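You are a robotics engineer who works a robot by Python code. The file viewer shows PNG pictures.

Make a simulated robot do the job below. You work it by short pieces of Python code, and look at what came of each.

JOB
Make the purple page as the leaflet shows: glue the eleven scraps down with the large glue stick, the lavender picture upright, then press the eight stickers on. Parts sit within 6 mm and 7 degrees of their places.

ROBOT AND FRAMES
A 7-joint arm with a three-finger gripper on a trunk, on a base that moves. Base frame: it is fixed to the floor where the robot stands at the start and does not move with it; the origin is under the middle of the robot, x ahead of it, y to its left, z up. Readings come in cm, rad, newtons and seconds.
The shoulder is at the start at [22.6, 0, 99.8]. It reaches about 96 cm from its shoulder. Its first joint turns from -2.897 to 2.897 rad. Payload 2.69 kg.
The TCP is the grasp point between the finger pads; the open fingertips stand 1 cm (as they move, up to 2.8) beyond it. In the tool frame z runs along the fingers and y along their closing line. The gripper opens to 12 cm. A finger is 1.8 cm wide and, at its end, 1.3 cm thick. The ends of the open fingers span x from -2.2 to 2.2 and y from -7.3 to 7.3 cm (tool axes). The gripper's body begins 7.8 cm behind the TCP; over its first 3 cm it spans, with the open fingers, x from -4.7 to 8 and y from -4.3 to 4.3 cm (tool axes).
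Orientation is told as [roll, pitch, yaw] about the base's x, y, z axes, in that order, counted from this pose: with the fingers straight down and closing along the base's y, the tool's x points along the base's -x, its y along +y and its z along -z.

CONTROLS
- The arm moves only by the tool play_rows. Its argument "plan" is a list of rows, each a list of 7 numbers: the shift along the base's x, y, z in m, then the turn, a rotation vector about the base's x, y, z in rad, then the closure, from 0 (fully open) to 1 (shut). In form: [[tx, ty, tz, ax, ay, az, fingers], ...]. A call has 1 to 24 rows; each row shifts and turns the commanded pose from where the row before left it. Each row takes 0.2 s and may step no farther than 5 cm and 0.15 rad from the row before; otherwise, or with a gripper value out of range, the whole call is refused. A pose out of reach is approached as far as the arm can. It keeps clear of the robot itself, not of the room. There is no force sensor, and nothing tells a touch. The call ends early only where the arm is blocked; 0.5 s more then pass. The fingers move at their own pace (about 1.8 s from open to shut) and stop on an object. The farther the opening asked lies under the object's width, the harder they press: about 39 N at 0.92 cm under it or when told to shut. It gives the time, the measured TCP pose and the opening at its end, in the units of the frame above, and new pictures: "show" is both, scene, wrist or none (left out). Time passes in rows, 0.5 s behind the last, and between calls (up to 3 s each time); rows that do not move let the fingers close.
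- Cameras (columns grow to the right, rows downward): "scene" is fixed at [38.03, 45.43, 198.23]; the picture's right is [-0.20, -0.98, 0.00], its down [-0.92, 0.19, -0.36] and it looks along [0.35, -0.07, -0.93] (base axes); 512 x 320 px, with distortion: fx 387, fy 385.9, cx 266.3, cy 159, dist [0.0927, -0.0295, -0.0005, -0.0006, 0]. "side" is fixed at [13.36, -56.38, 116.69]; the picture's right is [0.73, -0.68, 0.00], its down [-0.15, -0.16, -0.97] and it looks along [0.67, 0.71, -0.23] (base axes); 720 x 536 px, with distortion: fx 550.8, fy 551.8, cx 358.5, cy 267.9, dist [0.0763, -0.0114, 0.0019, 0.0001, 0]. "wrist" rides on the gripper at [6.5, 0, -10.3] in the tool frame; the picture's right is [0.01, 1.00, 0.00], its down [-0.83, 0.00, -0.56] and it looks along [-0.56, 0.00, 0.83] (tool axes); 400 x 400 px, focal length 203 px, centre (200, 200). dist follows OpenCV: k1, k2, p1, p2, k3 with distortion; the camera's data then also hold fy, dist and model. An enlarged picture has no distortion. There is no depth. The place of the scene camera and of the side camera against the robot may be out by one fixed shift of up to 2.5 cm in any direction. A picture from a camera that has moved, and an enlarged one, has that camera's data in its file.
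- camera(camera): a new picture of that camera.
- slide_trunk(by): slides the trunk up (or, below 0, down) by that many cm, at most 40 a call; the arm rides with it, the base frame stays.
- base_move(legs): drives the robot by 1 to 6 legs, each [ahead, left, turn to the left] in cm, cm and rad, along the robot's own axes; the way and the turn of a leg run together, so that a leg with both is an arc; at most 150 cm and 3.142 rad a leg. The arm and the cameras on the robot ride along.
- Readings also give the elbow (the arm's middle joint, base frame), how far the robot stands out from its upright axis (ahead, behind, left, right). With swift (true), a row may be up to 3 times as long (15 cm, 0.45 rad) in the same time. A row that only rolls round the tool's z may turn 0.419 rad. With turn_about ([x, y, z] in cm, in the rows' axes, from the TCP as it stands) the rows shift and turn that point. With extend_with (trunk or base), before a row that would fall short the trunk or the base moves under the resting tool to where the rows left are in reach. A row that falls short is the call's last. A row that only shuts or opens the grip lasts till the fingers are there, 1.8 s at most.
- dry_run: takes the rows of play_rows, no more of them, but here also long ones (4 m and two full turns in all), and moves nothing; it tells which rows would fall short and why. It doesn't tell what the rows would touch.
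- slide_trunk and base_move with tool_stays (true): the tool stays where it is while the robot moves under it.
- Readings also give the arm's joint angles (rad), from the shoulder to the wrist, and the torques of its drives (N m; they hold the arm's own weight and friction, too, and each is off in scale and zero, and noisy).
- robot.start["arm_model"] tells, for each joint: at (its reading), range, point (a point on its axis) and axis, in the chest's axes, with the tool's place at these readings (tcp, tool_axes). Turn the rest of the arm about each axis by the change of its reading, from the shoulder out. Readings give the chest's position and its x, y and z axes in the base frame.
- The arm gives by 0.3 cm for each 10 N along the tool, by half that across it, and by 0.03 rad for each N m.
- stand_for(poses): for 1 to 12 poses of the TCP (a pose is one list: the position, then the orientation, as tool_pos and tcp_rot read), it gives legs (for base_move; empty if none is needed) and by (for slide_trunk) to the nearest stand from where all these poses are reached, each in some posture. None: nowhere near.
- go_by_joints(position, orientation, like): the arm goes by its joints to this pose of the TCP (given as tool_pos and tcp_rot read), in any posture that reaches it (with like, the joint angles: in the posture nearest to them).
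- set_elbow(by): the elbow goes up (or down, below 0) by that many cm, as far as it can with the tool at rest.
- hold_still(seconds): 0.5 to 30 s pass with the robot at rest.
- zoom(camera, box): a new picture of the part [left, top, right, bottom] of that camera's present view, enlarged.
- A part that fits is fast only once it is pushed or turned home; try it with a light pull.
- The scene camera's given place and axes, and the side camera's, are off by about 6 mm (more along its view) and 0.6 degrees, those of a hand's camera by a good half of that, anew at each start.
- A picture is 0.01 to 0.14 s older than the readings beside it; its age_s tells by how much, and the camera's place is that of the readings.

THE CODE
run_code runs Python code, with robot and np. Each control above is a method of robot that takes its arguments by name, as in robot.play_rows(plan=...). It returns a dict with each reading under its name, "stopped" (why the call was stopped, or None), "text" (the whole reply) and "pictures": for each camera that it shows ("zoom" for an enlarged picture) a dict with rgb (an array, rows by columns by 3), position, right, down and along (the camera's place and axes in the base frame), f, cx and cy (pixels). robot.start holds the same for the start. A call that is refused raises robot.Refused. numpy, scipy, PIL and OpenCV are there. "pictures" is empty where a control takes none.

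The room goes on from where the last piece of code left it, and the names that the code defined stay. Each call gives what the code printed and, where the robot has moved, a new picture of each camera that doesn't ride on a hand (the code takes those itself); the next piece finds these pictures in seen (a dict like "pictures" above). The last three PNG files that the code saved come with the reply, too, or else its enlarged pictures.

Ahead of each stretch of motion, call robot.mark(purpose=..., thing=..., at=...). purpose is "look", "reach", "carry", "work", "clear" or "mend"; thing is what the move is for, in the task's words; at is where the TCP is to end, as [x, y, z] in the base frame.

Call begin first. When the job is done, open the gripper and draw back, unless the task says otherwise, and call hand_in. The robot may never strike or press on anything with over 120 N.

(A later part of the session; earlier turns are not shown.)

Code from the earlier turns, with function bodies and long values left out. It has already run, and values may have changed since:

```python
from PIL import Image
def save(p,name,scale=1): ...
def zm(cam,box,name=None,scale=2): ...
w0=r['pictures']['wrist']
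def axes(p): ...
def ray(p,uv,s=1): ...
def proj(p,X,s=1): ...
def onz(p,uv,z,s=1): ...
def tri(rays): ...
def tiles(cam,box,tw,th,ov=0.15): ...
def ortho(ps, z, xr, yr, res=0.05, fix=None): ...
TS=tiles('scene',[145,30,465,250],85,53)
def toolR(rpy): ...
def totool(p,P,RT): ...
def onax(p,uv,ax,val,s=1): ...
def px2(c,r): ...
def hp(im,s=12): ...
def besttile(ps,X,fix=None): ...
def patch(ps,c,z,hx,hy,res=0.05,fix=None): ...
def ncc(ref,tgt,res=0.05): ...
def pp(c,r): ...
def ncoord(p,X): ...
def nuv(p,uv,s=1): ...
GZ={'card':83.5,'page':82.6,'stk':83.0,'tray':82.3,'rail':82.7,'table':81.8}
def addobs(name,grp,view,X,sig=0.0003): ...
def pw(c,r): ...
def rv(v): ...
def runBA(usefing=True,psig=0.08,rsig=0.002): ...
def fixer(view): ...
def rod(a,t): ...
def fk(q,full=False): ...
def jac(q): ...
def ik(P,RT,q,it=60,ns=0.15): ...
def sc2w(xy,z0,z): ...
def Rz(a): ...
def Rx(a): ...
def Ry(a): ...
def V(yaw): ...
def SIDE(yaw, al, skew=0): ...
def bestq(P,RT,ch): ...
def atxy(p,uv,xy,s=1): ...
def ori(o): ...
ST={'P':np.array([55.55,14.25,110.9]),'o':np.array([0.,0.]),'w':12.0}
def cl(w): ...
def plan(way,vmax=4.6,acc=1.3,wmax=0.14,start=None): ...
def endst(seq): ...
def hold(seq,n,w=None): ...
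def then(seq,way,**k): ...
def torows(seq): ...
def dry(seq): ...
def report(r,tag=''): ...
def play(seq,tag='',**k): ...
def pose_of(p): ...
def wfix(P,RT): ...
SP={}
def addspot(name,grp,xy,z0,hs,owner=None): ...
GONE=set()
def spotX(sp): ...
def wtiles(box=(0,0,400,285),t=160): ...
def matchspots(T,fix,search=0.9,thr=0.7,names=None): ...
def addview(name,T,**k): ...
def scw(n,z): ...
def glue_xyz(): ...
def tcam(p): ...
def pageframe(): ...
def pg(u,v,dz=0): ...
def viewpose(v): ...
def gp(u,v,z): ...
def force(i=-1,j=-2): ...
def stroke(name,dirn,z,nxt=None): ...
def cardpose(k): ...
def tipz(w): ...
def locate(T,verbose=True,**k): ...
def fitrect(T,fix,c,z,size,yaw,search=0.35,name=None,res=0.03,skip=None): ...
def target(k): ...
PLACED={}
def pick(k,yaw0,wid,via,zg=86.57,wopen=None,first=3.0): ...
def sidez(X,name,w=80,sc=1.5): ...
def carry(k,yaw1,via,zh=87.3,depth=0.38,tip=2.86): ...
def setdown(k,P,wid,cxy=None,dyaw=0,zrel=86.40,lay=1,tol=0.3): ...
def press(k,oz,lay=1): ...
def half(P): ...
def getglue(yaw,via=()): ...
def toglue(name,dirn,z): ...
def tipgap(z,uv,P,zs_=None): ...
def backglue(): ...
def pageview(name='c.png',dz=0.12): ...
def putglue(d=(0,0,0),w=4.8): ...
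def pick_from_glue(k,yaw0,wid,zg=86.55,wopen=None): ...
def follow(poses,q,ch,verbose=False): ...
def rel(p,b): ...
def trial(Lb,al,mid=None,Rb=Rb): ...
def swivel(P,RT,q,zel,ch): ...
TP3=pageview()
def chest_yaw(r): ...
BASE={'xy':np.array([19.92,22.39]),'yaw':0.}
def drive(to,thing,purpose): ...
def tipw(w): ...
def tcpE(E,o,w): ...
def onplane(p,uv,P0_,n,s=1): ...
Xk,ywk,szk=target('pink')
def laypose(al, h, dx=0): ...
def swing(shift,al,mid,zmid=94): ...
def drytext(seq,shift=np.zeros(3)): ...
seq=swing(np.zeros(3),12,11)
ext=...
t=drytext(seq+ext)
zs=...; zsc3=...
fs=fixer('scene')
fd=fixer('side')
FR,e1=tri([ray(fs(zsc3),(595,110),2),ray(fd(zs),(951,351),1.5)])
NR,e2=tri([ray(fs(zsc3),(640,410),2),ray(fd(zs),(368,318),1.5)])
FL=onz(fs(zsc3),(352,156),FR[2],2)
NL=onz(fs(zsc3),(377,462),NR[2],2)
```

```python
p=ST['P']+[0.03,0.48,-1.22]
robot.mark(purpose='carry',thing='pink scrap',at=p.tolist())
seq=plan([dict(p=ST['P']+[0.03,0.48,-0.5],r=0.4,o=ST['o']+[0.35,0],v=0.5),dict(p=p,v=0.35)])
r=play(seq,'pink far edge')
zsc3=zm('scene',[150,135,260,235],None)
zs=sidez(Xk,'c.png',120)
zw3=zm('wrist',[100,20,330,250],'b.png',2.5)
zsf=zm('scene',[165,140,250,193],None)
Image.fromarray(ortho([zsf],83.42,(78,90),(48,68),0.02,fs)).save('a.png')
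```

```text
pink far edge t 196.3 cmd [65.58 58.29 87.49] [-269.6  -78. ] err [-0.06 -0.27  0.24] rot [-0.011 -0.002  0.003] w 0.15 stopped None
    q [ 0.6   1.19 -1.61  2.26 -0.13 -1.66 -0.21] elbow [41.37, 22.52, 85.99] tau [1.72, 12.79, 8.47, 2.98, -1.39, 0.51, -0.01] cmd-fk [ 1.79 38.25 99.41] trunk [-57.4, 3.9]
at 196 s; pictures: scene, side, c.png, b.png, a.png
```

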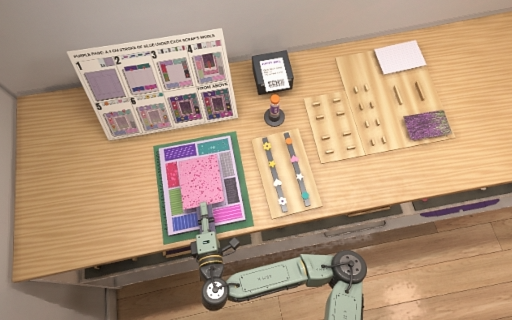

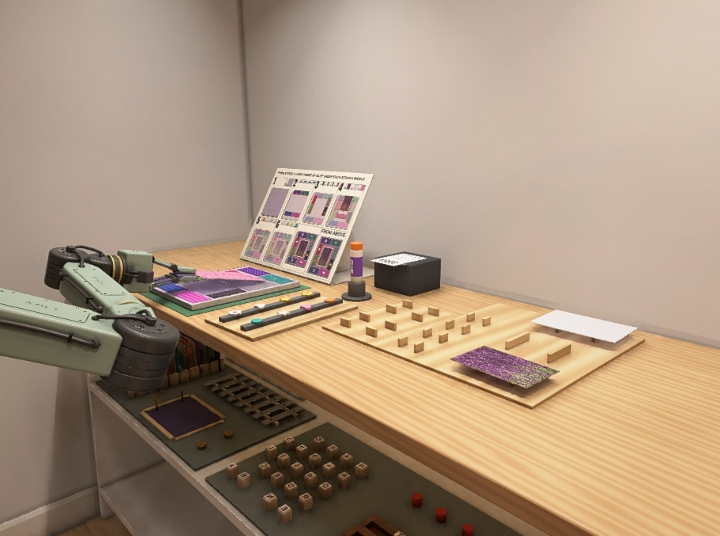

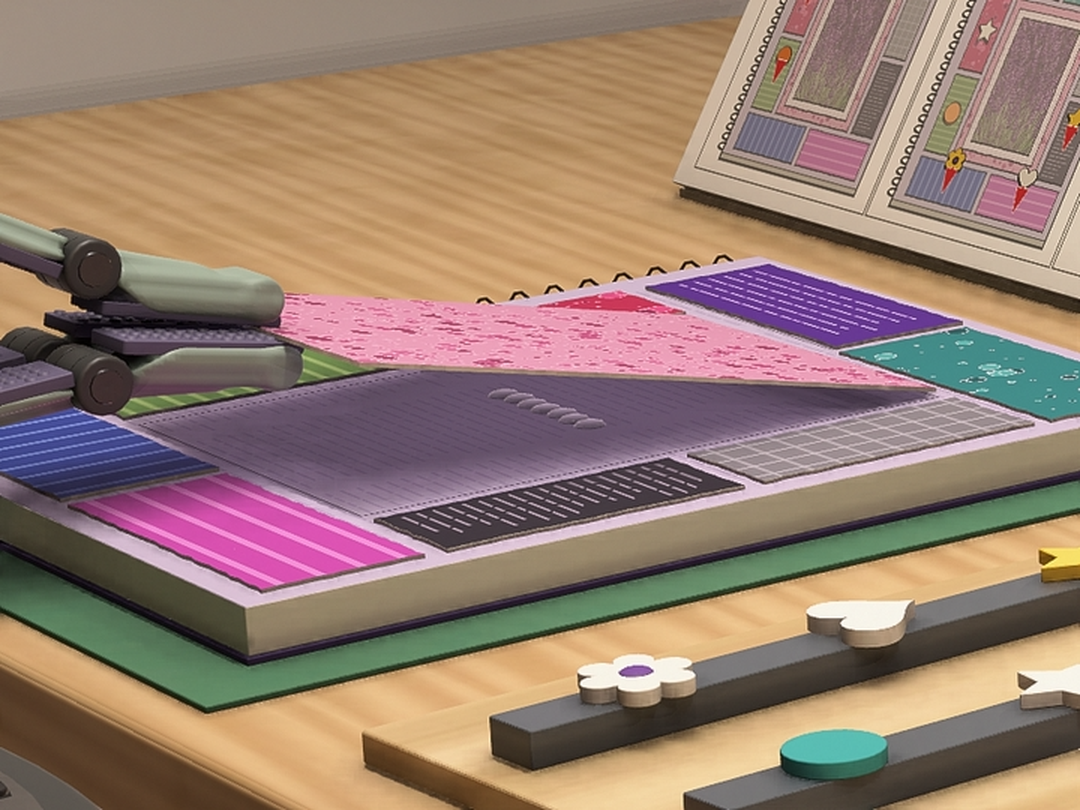

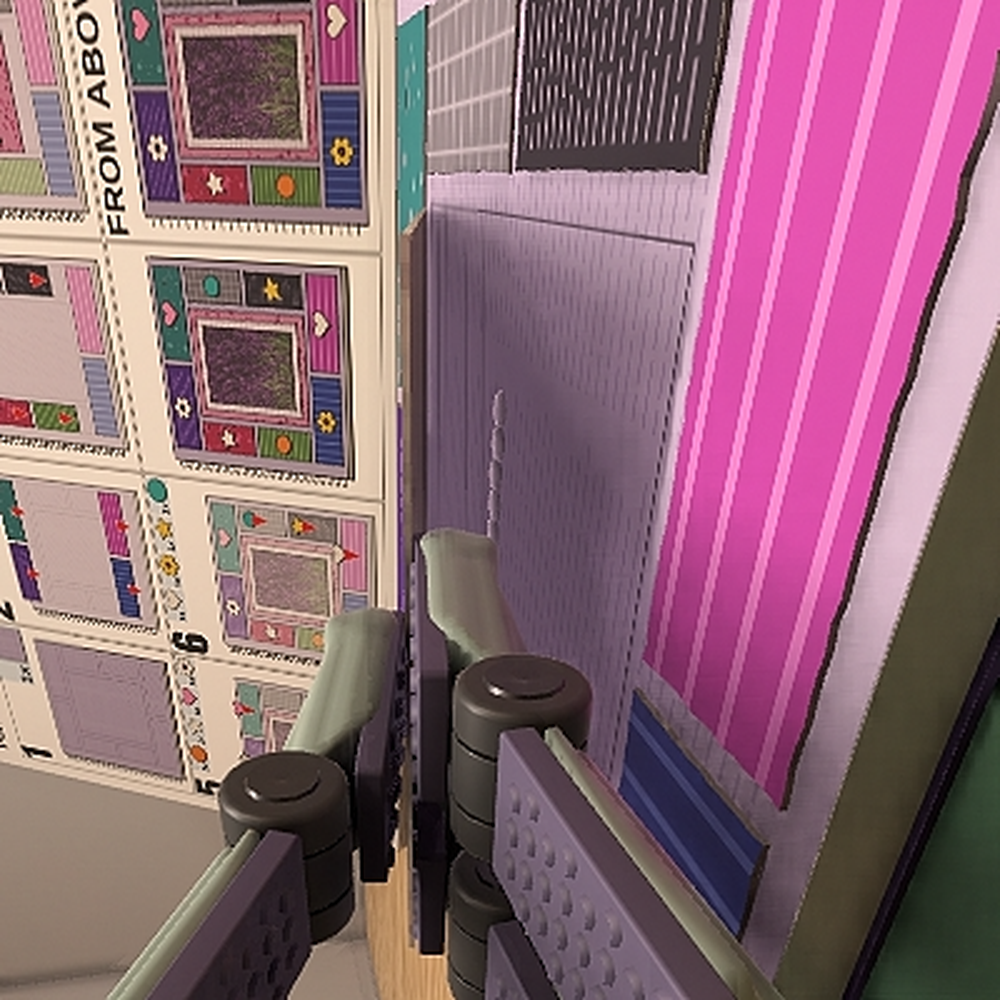

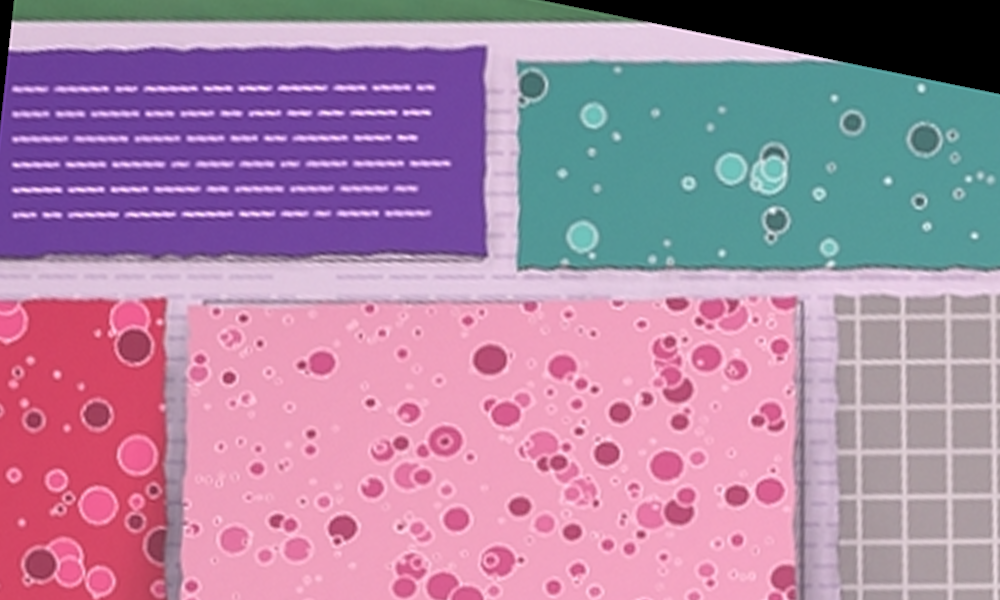

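```python
def pinkcorners(zsc,zs,a,b):
    return tri([ray(fs(zsc),a,2),ray(fd(zs),b,1.5)])
save(zsc3,'a.png',2)
FRs=proj(fs(zsc3),[90-296*0.02,68-798*0.02,83.42],2)
print(pinkcorners(zsc3,zs,FRs,(935,388)))
zs4=zm('side',[190,255,270,315],'b.png',1.5)
```

```text
(array([84.001, 52.045, 83.532]), [0.03, 0.03])
at 196 s; pictures: a.png, b.png
```

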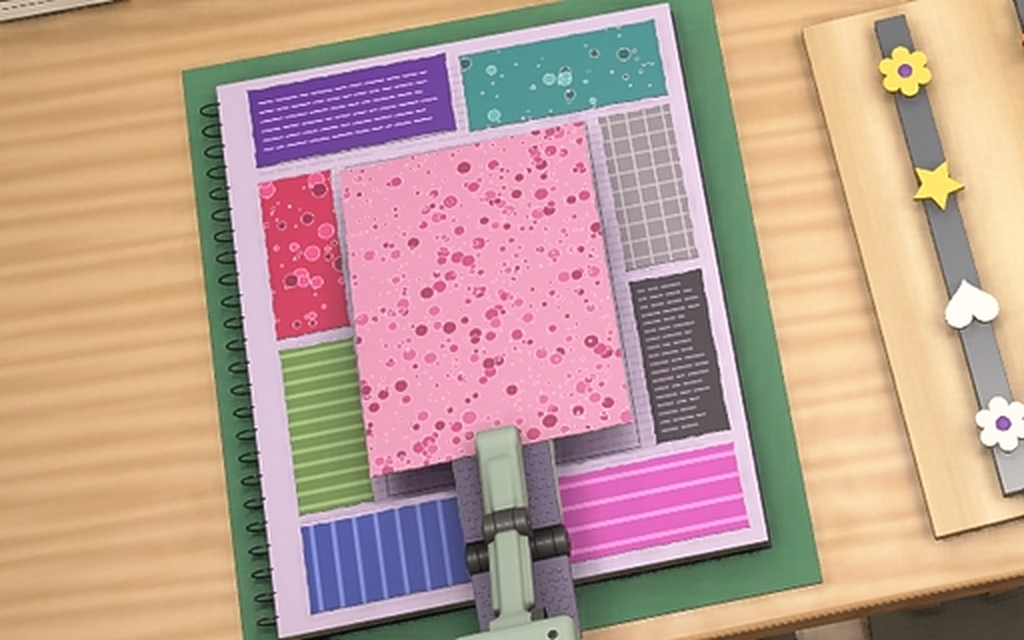

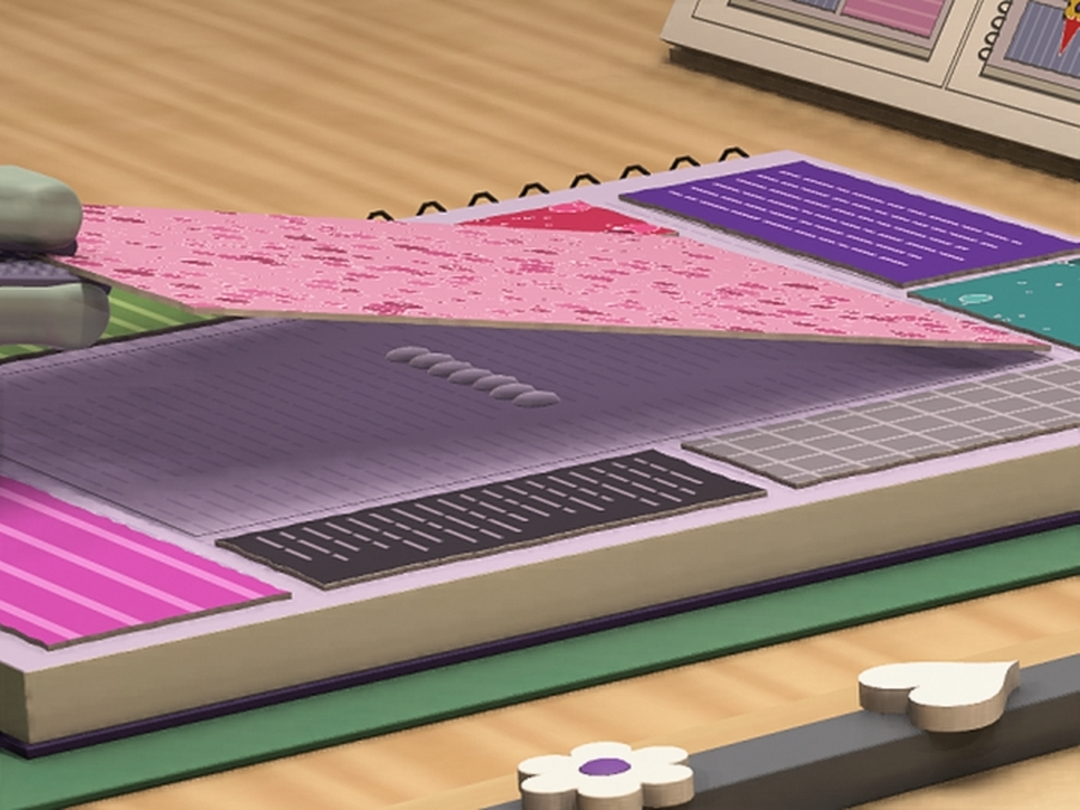

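```python
NR,e=tri([ray(fs(zsc3),(632,422),2),ray(fd(zs4),(186,312),1.5)]); NL=onz(fs(zsc3),(371,476),NR[2]-0.13,2); print(NR,e,NL,(NR+NL)/2)
K=np.array([0,1.5,2.21])
def tcpK(Kw,o): return np.array(Kw)-ori(o)@K
o1=ST['o']+[-0.3,0]; p1=ST['P']+[0.1,-0.12,-0.05]
robot.mark(purpose='carry',thing='pink scrap',at=p1.tolist())
seq=plan([dict(p=p1,o=o1,v=0.15)]); seq=hold(seq,1); seq=hold(seq,1,1.0); seq=hold(seq,1,2.0); seq=hold(seq,2,3.0)
K0=p1+ori(o1)@K
for s in [0.08,0.25,0.5,0.75,0.92,1]:
    o=o1+[0,26*s]; seq.append((tcpK(K0+[-0.03*s,0,-0.5*s],o),o,3.0))
dry(seq)
r=play(seq,'pink eased')
zs4=zm('side',[165,250,275,332],'c.png',1.5)
zw3=zm('wrist',[100,20,330,250],'b.png',2.5)
zsc3=zm('scene',[150,135,260,235],'a.png',2)
```

```text
[67.377 51.942 87.08 ] [0.07, 0.07] [67.365 64.004 86.95 ] [67.371 57.973 87.015]
13 rows; max step 0.26 0.113
every row is in reach
pink eased t 199.7 cmd [66.69 58.17 87.56] [-269.9  -52. ] err [-0.07 -0.19  0.15] rot [-0.006  0.008  0.008] w 3.02 stopped None
    q [ 0.49  1.2  -1.27  2.11  0.45 -1.8  -0.39] elbow [43.0, 25.01, 87.94] tau [0.94, 15.53, 7.98, 1.89, -1.03, 0.62, 0.04] cmd-fk [ 1.85 38.21 99.56] trunk [-57.4, 3.9]
at 200 s; pictures: scene, side, c.png, b.png, a.png
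```

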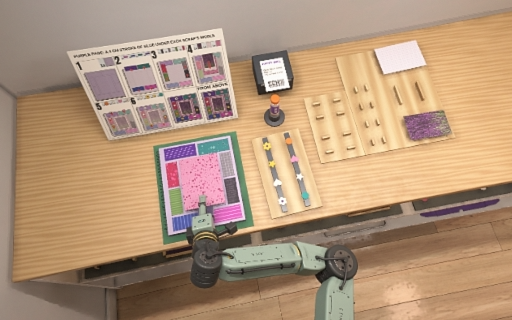

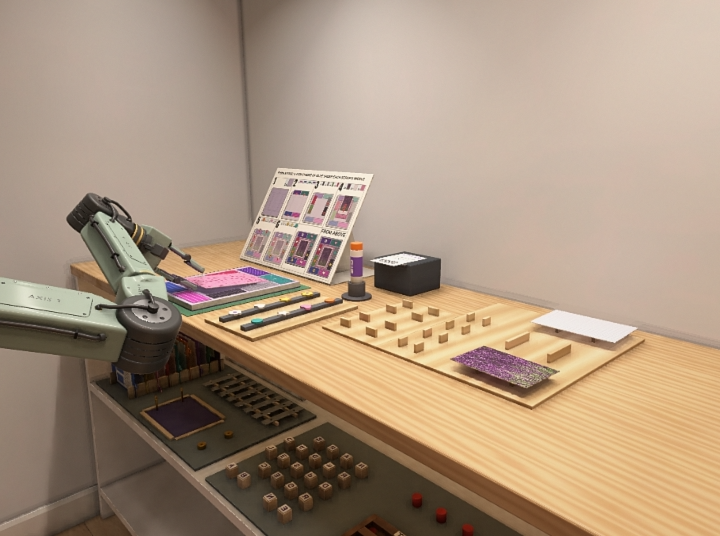

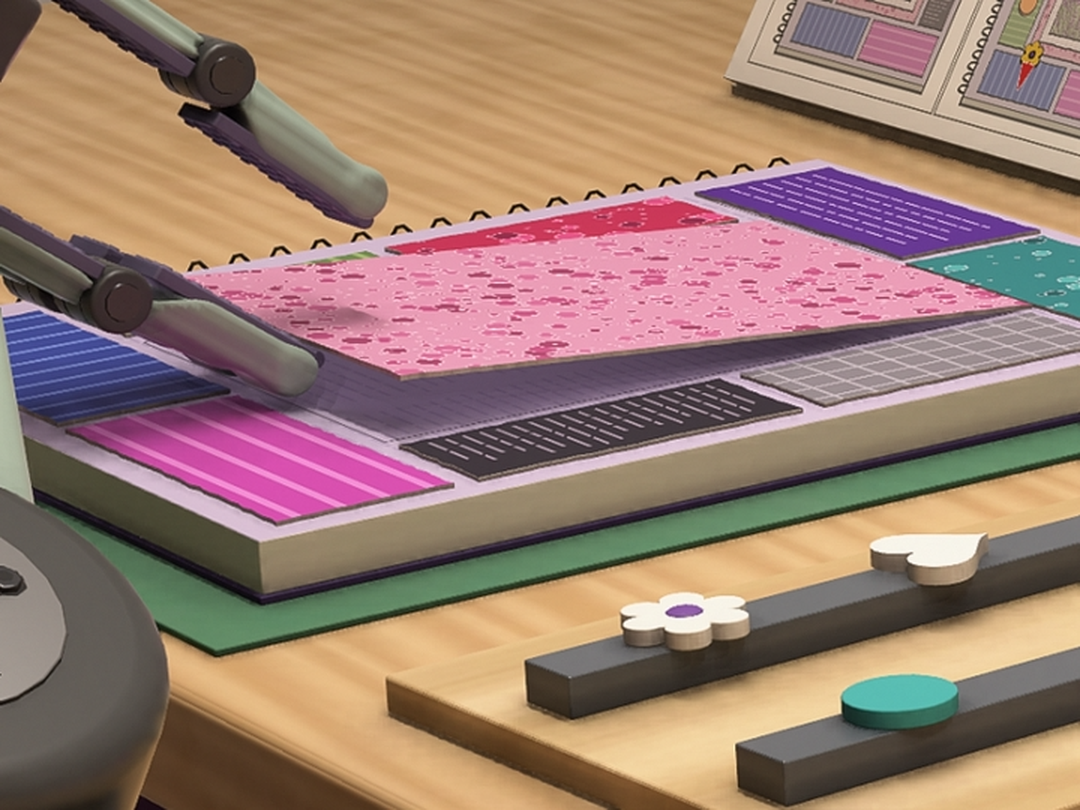

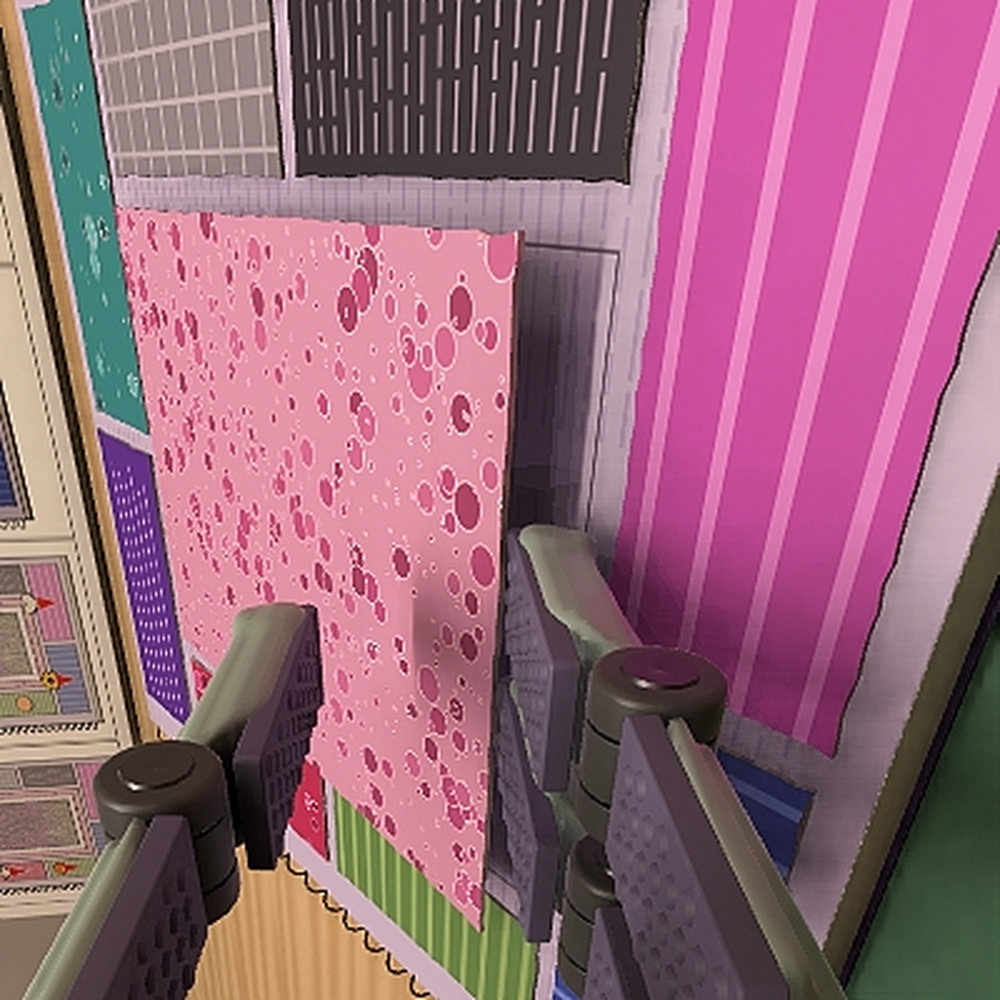

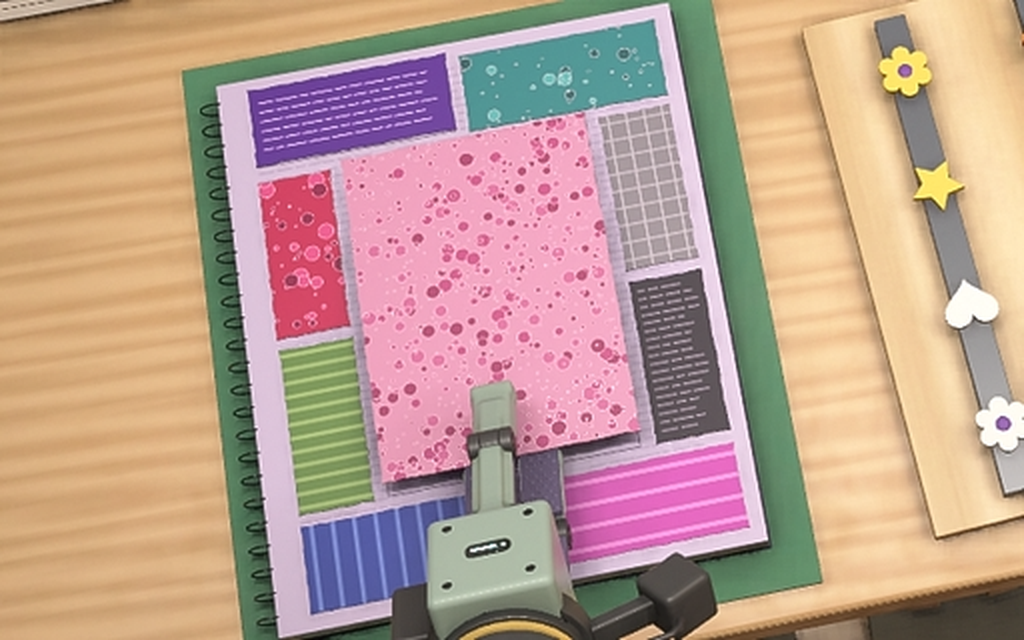

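```python
NR,e=tri([ray(fs(zsc3),(640,431),2),ray(fd(zs4),(401,375),1.5)]); FR,e2=tri([ray(fs(zsc3),(585,113),2),ray(fd(zs4),(1037,308),1.5)])
NL=onz(fs(zsc3),(383,482),NR[2],2); FL=onz(fs(zsc3),(343,160),FR[2],2)
print(NR,e,FR,e2,NL,FL,(NR+NL+FR+FL)/4-Xk)
ym=(NR[1]+NL[1])/2-0.12
print('tip',onax(fd(zs4),(322,354),1,ym-2.2,1.5),'finger bottom',onax(fd(zs4),(292,395),1,ym-2.1,1.5))
zs5=zm('side',[182,272,222,302],'c.png',1.5)
zw5=zm('wrist',[180,110,260,190],'b.png',2.5)
zsf=zm('scene',[165,140,250,193],None)
Image.fromarray(ortho([zsf],83.42,(78,90),(48,68),0.02,fs)).save('a.png')
```

```text
[67.589 51.751 84.804] [0.02, 0.02] [84.573 51.875 83.282] [0.06, 0.06] [67.555 63.861 84.804] [84.448 64.002 83.282] [ 0.408 -0.065  0.746]
tip [67.611 55.486 84.565] finger bottom [66.859 55.586 83.716]
at 200 s; pictures: c.png, b.png, a.png
```

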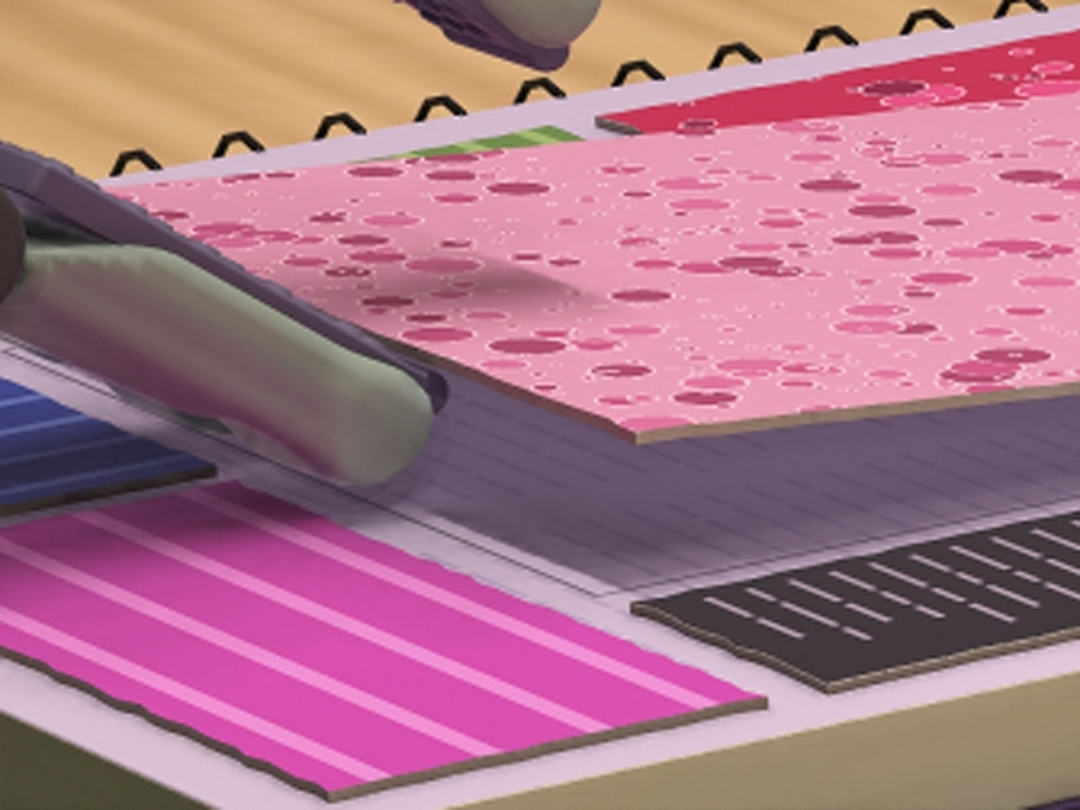

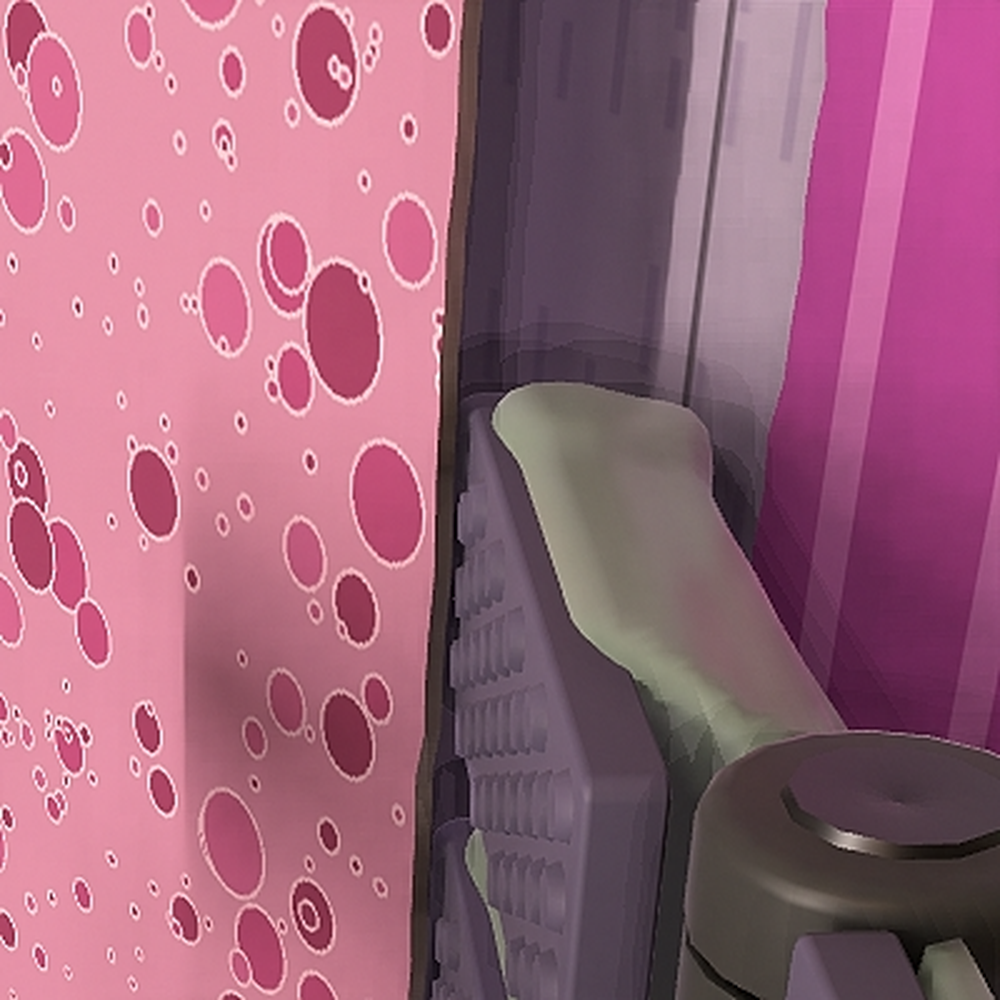

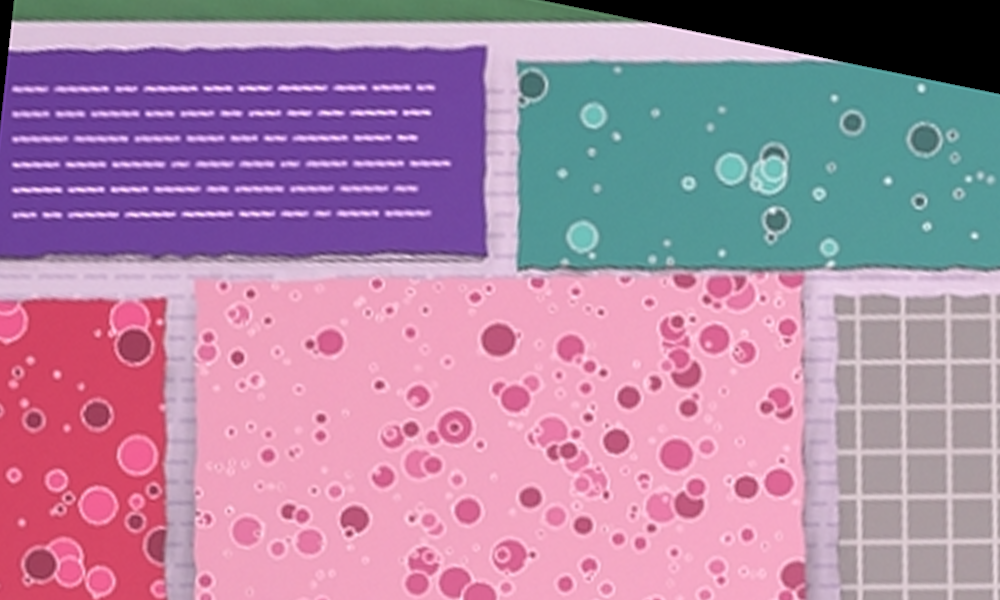

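```python
p=ST['P']+[-0.55,0,-0.15]
robot.mark(purpose='clear',thing='pink scrap',at=p.tolist())
seq=plan([dict(p=p,v=0.15)])
r=play(seq,'pink off')
zs4=zm('side',[165,250,275,332],'c.png',1.5)
TPp=tiles('scene',[160,135,255,235],85,53)
print(fitrect(TPp,fs,Xk[:2]+[0.3,0],GZ['page']+0.12,szk,ywk,name='a.png',search=0.3),Xk)
```

```text
pink off t 200.9 cmd [66.14 58.17 87.41] [-269.9  -52. ] err [-0.08 -0.17  0.17] rot [-0.006  0.003  0.006] w 3.02 stopped None
    q [ 0.49  1.2  -1.28  2.13  0.45 -1.81 -0.38] elbow [43.25, 25.19, 87.42] tau [1.37, 14.72, 7.7, 2.07, -1.1, 0.58, 0.11] cmd-fk [ 1.81 38.13 99.5 ] trunk [-57.4, 3.9]
(array([76.068, 57.922]), np.float64(0.4699164695676111), array([-0.033, -0.054]), [47, 52, 83, 84]) [75.633 57.938 83.297]
at 201 s; pictures: scene, side, c.png, a.png
```

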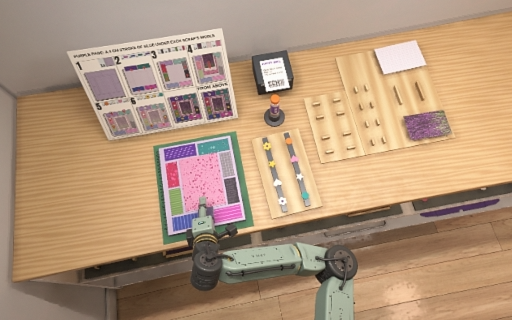

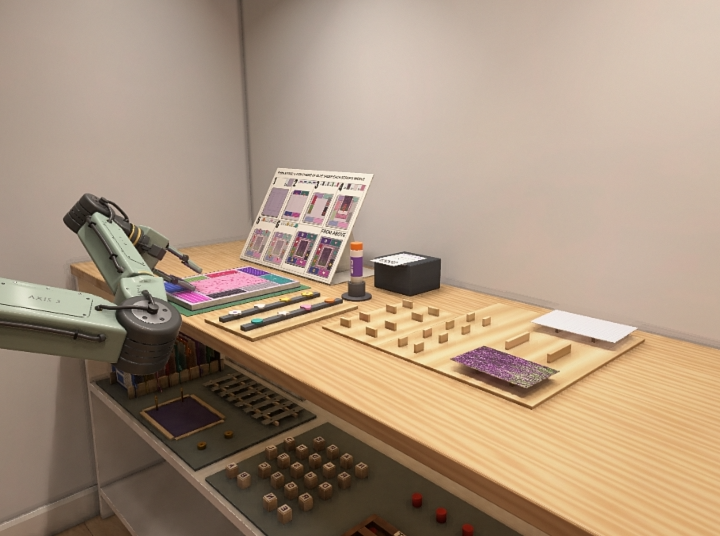

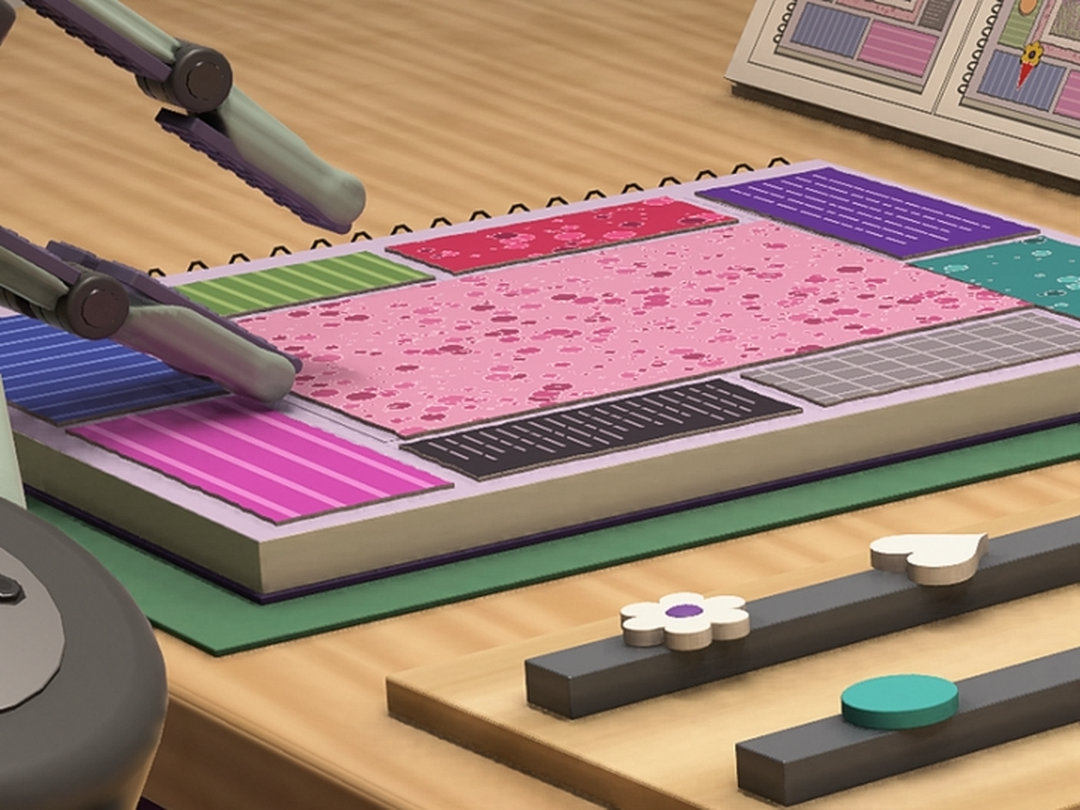

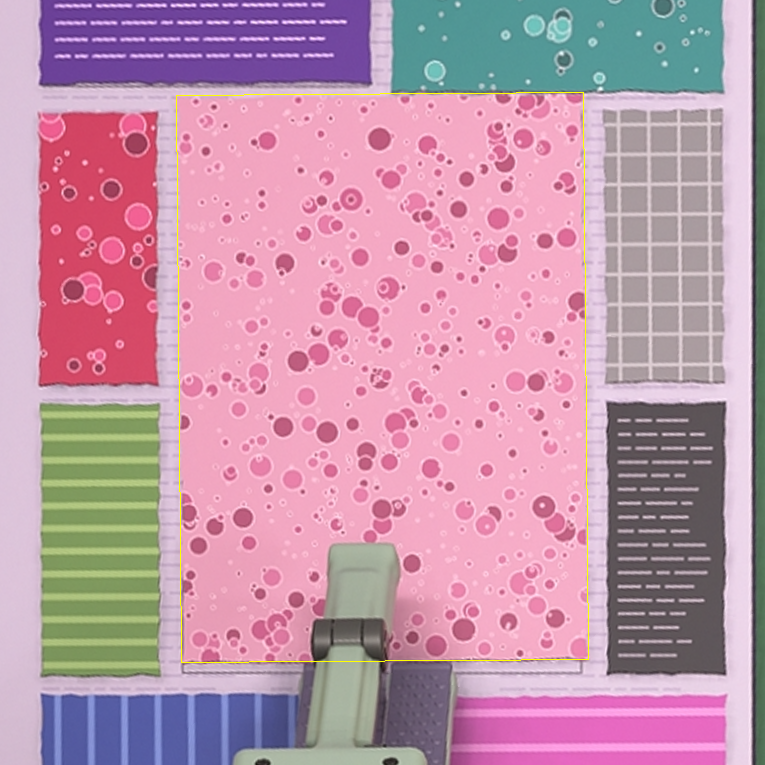

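```python
p=np.array([71.8,58.15,86.9])
seq=plan([dict(p=ST['P']+[0.3,0,0.9],r=0.7,o=ST['o']+[0,6],w=0.6),dict(p=p+[-0.6,0,1.1],r=1.0,o=(-270,-6)),dict(p=p,o=(-270,0))]); dry(seq)
print('lowest finger',[round(min((pp_+ori(o)@[0,y,2.9])[2] for y in(w/2+1.3,-w/2-1.3,2.8)),2) for pp_,o,w in seq])
robot.mark(purpose='mend',thing='pink scrap',at=p.tolist())
r=play(seq,'pink upright')
zs4=sidez(np.array([71.8,58,84.5]),'c.png',70)
T=wtiles()
w=robot.camera(camera='wrist')['pictures']['wrist']; save(w,'a.png',2)
```

```text
8 rows; max step 0.91 0.126
every row is in reach
lowest finger [np.float64(84.06), np.float64(84.23), np.float64(84.25), np.float64(84.33), np.float64(84.47), np.float64(84.63), np.float64(84.44), np.float64(84.0)]
pink upright t 203.0 cmd [71.8  58.15 86.9 ] [-270.    0.] err [ 0.08 -0.13  0.24] rot [0.001 0.005 0.006] w 0.64 stopped None
    q [ 0.22  1.54 -1.19  1.14  1.38 -1.9  -0.69] elbow [47.65, 33.89, 99.44] tau [1.52, 21.58, 8.16, 2.31, 0.15, -0.12, 0.11] cmd-fk [ 1.73 38.11 99.41] trunk [-57.4, 3.9]
at 203 s; pictures: scene, side, c.png, a.png
```

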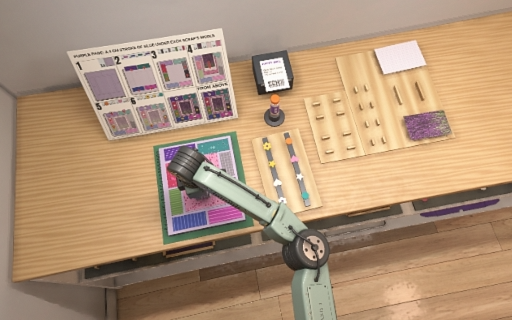

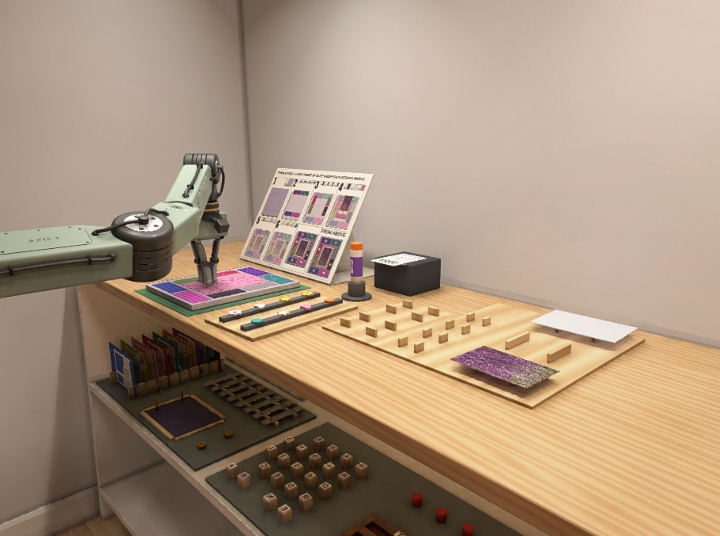

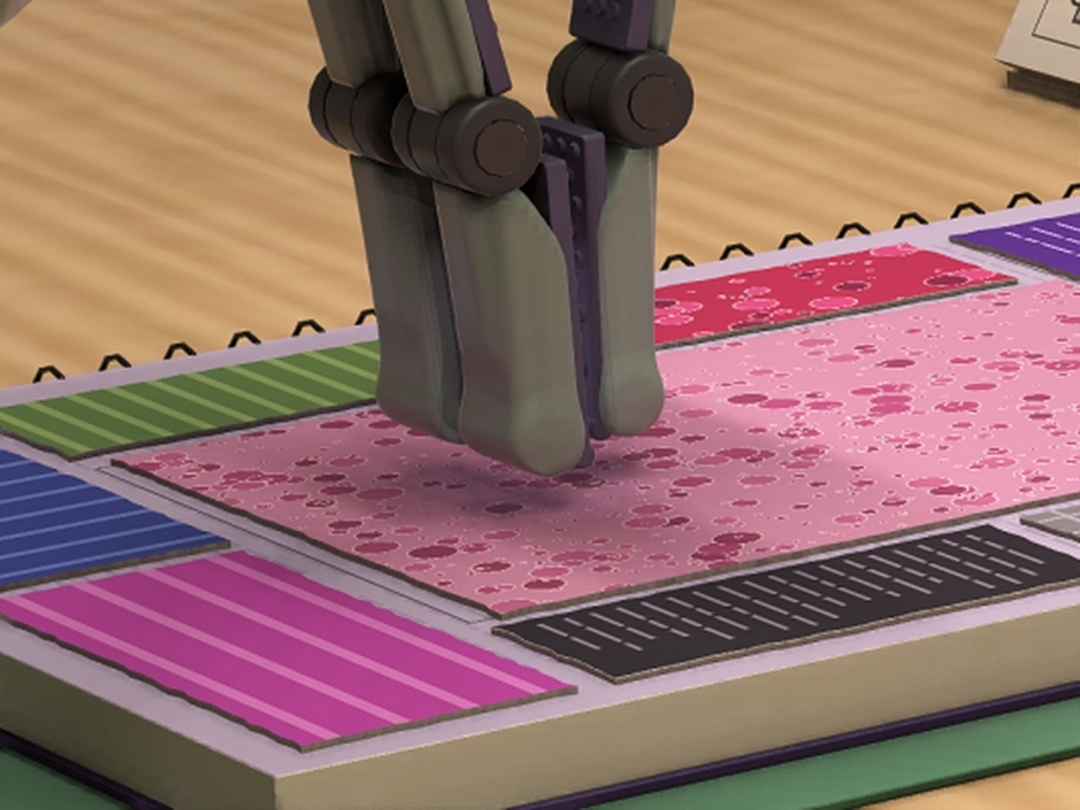

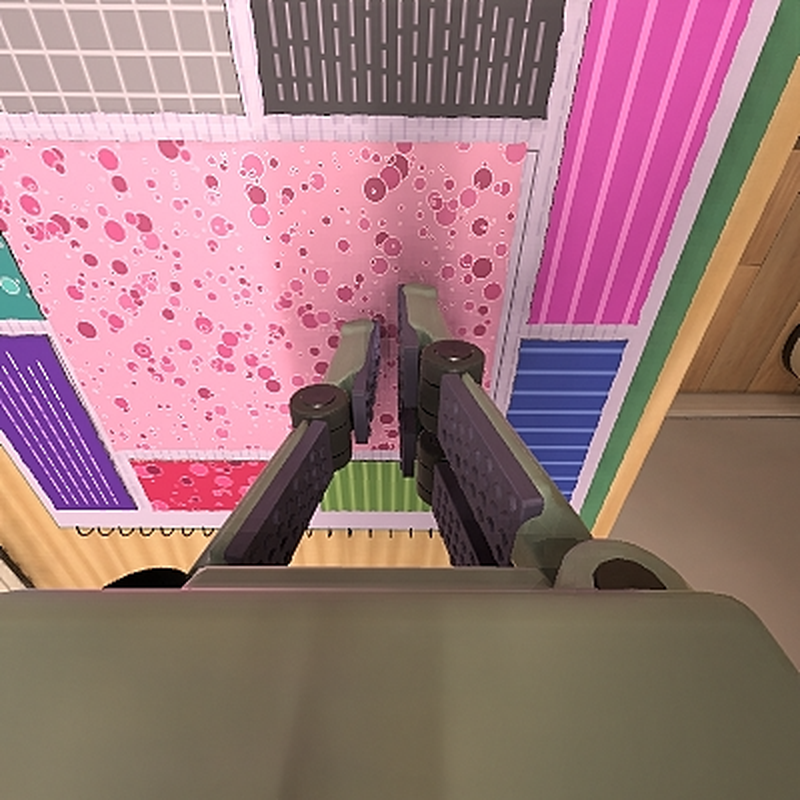

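```python
GZ['l1']=GZ['page']+0.12
def newspot(name,xy,T,grp='l1',hs=1.2,owner='glued'):
    SP[name]=dict(grp=grp,n=ncoord(fs(TS[0]),[*xy,GZ[grp]]),hs=hs,owner=owner,T=T)
for k in list(SP):
    if k[0] in 'pq': SP.pop(k)
def matchspots(T,fix,search=0.9,thr=0.7,names=None):
    out=[]; full=fix(w0)
    for n,sp in SP.items():
        if sp['owner'] in GONE or (names and n not in names): continue
        X=spotX(sp)
        if (X-full['position'])@full['along']<3: continue
        uv=proj(full,X)
        if not(8<uv[0]<392 and 8<uv[1]<280): continue
        h=sp['hs']; ref=patch(sp.get('T',TS),X[:2],X[2],h,h,fix=fs); tg=patch(T,X[:2],X[2],h+search,h+search,fix=fix)
        d,s=ncc(ref,tg)
        if s>thr: out.append((n,X,ncoord(full,X+[*d,0]),s,d))
    return out
for i,xy in enumerate([(x,y) for x in(69.5,72.5,76,79.5,82.8) for y in(53.3,56,59.5,62.5) if not(x<73 and 55<y<60)]): newspot(f'k{i}',xy,TPp,owner='pinkpage')
for i,xy in enumerate([(86.7,56),(86.7,52.5),(86.7,49.5),(86.9,60),(86.9,66.5),(82.5,66.4),(78,66.4),(73.8,49.4),(68.8,49.4),(82.5,49.4),(77.5,49.4)]): newspot(f'g{i}',xy,TP3)
P,RT=locate(T); print(P,'tip gap',P[2]-2.86-GZ['l1'])
print(atxy(fd(zs4),(586,467),P[:2]+[-0.32,-2.2],1.5))
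```

```text
locate 13 ['k0', 'k2', 'k4', 'k5', 'k8', 'k9', 'k10', 'k11', 'k13', 'k14', 'k15', 'g4', 'g5'] true-cmd [-0.04 -0.19  0.15] sd [0.01 0.01 0.03] rot deg [0.03 0.02 0.4 ] res 1.1
[71.764 57.961 87.046] tip gap 0.768650111734658
[71.265 55.856 84.139]
at 203 s; pictures: none, as the robot has not moved
```

```python
p=ST['P']+[0,0,-0.86]
robot.mark(purpose='mend',thing='pink scrap',at=(p+[-0.5,0,0]).tolist())
seq=plan([dict(p=p,v=0.3)]); seq=then(seq,[dict(p=p+[-0.5,0,0],v=0.17)])
r=play(seq,'pink slide'); print('F',force())
zs5=sidez(np.array([71.8,58,84.5]),'c.png',70)
T=wtiles(); P2,RT=locate(T); print(P2)
d=np.abs(zs5['rgb'].astype(int)-zs4['rgb'].astype(int)).sum(2); Image.fromarray(np.clip(d*3,0,255).astype(np.uint8)).save('b.png')
```

```text
pink slide t 204.6 cmd [71.3  58.15 86.04] [-270.    0.] err [ 0.01 -0.02  0.44] rot [ 0.002 -0.003  0.008] w 0.6 stopped None
    q [ 0.23  1.52 -1.2   1.18  1.37 -1.9  -0.67] elbow [47.55, 33.0, 99.12] tau [0.98, 18.73, 6.74, 2.03, 0.51, -0.53, 0.13] cmd-fk [ 1.76 38.1  99.37] trunk [-57.4, 3.9]
F [2.32  0.329 4.646]
locate 11 ['k0', 'k2', 'k4', 'k5', 'k8', 'k9', 'k10', 'k11', 'k14', 'k15', 'g5'] true-cmd [ 0.02 -0.29  0.35] sd [0.01 0.01 0.03] rot deg [ 0.06 -0.14  0.44] res 0.9
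[71.323 57.86  86.394]
at 205 s; pictures: scene, side, c.png, b.png
```

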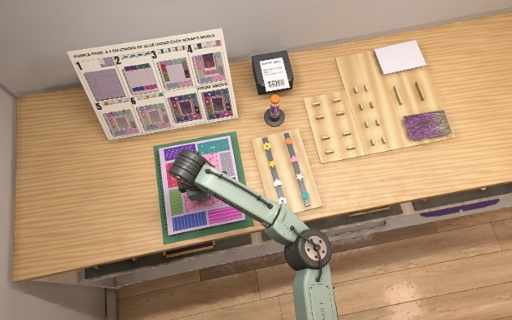

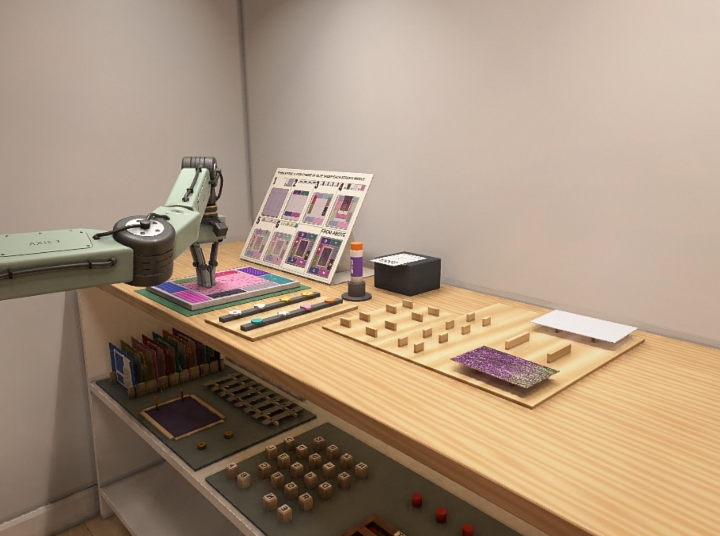

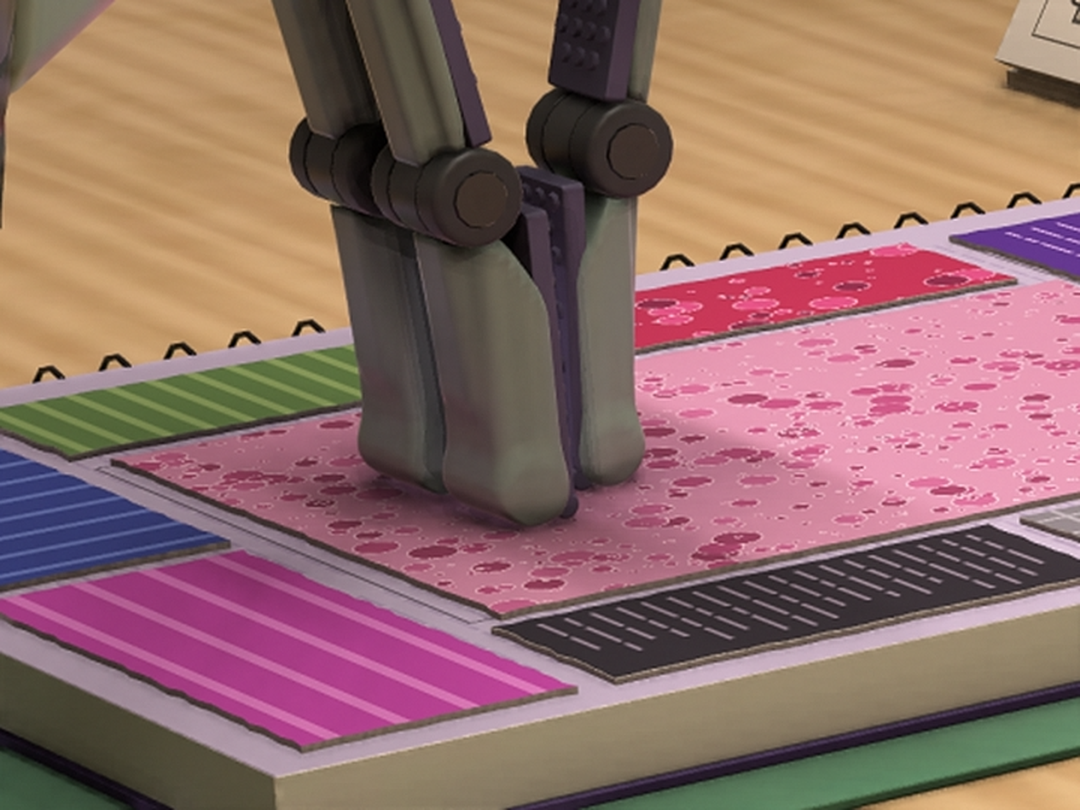

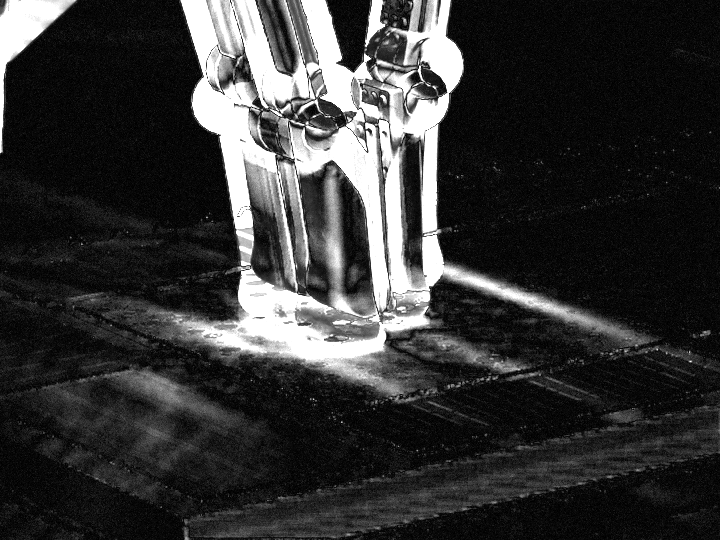

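```python
p=np.array([75.8,58.15,85.7])
robot.mark(purpose='work',thing='press the pink scrap down',at=p.tolist())
seq=plan([dict(p=ST['P']+[0,0,1.3],r=0.8),dict(p=p+[0,0,1.6],r=0.7),dict(p=p,v=0.5)]); seq=hold(seq,4); dry(seq)
r=play(seq,'pink press'); print('F',force(-1,-3)); PLACED['pink']=r['time_s']
zs5=sidez(np.array([75.8,58,84.5]),'c.png',100)
T=wtiles(); P2,RT=locate(T); print(P2)
```

```text
10 rows; max step 2.17 0.0
every row is in reach
pink press t 206.6 cmd [75.8  58.15 85.7 ] [-270.    0.] err [-0.07 -0.03  0.68] rot [ 0.002 -0.001  0.006] w 0.64 stopped None
    q [ 0.14  1.62 -1.33  0.9   1.46 -1.79 -0.82] elbow [47.58, 36.38, 102.19] tau [0.59, 18.04, 4.47, 0.69, 0.33, 0.03, 0.13] cmd-fk [ 1.82 38.08 99.06] trunk [-57.3, 4.0]
F [-0.235 -0.607  7.476]
locate 5 ['k8', 'k9', 'k12', 'k13', 'k14'] true-cmd [-0.06 -0.2   0.57] sd [0.03 0.02 0.06] rot deg [-0.02 -0.04  0.23] res 1.3
[75.735 57.955 86.267]
at 207 s; pictures: scene, side, c.png
```

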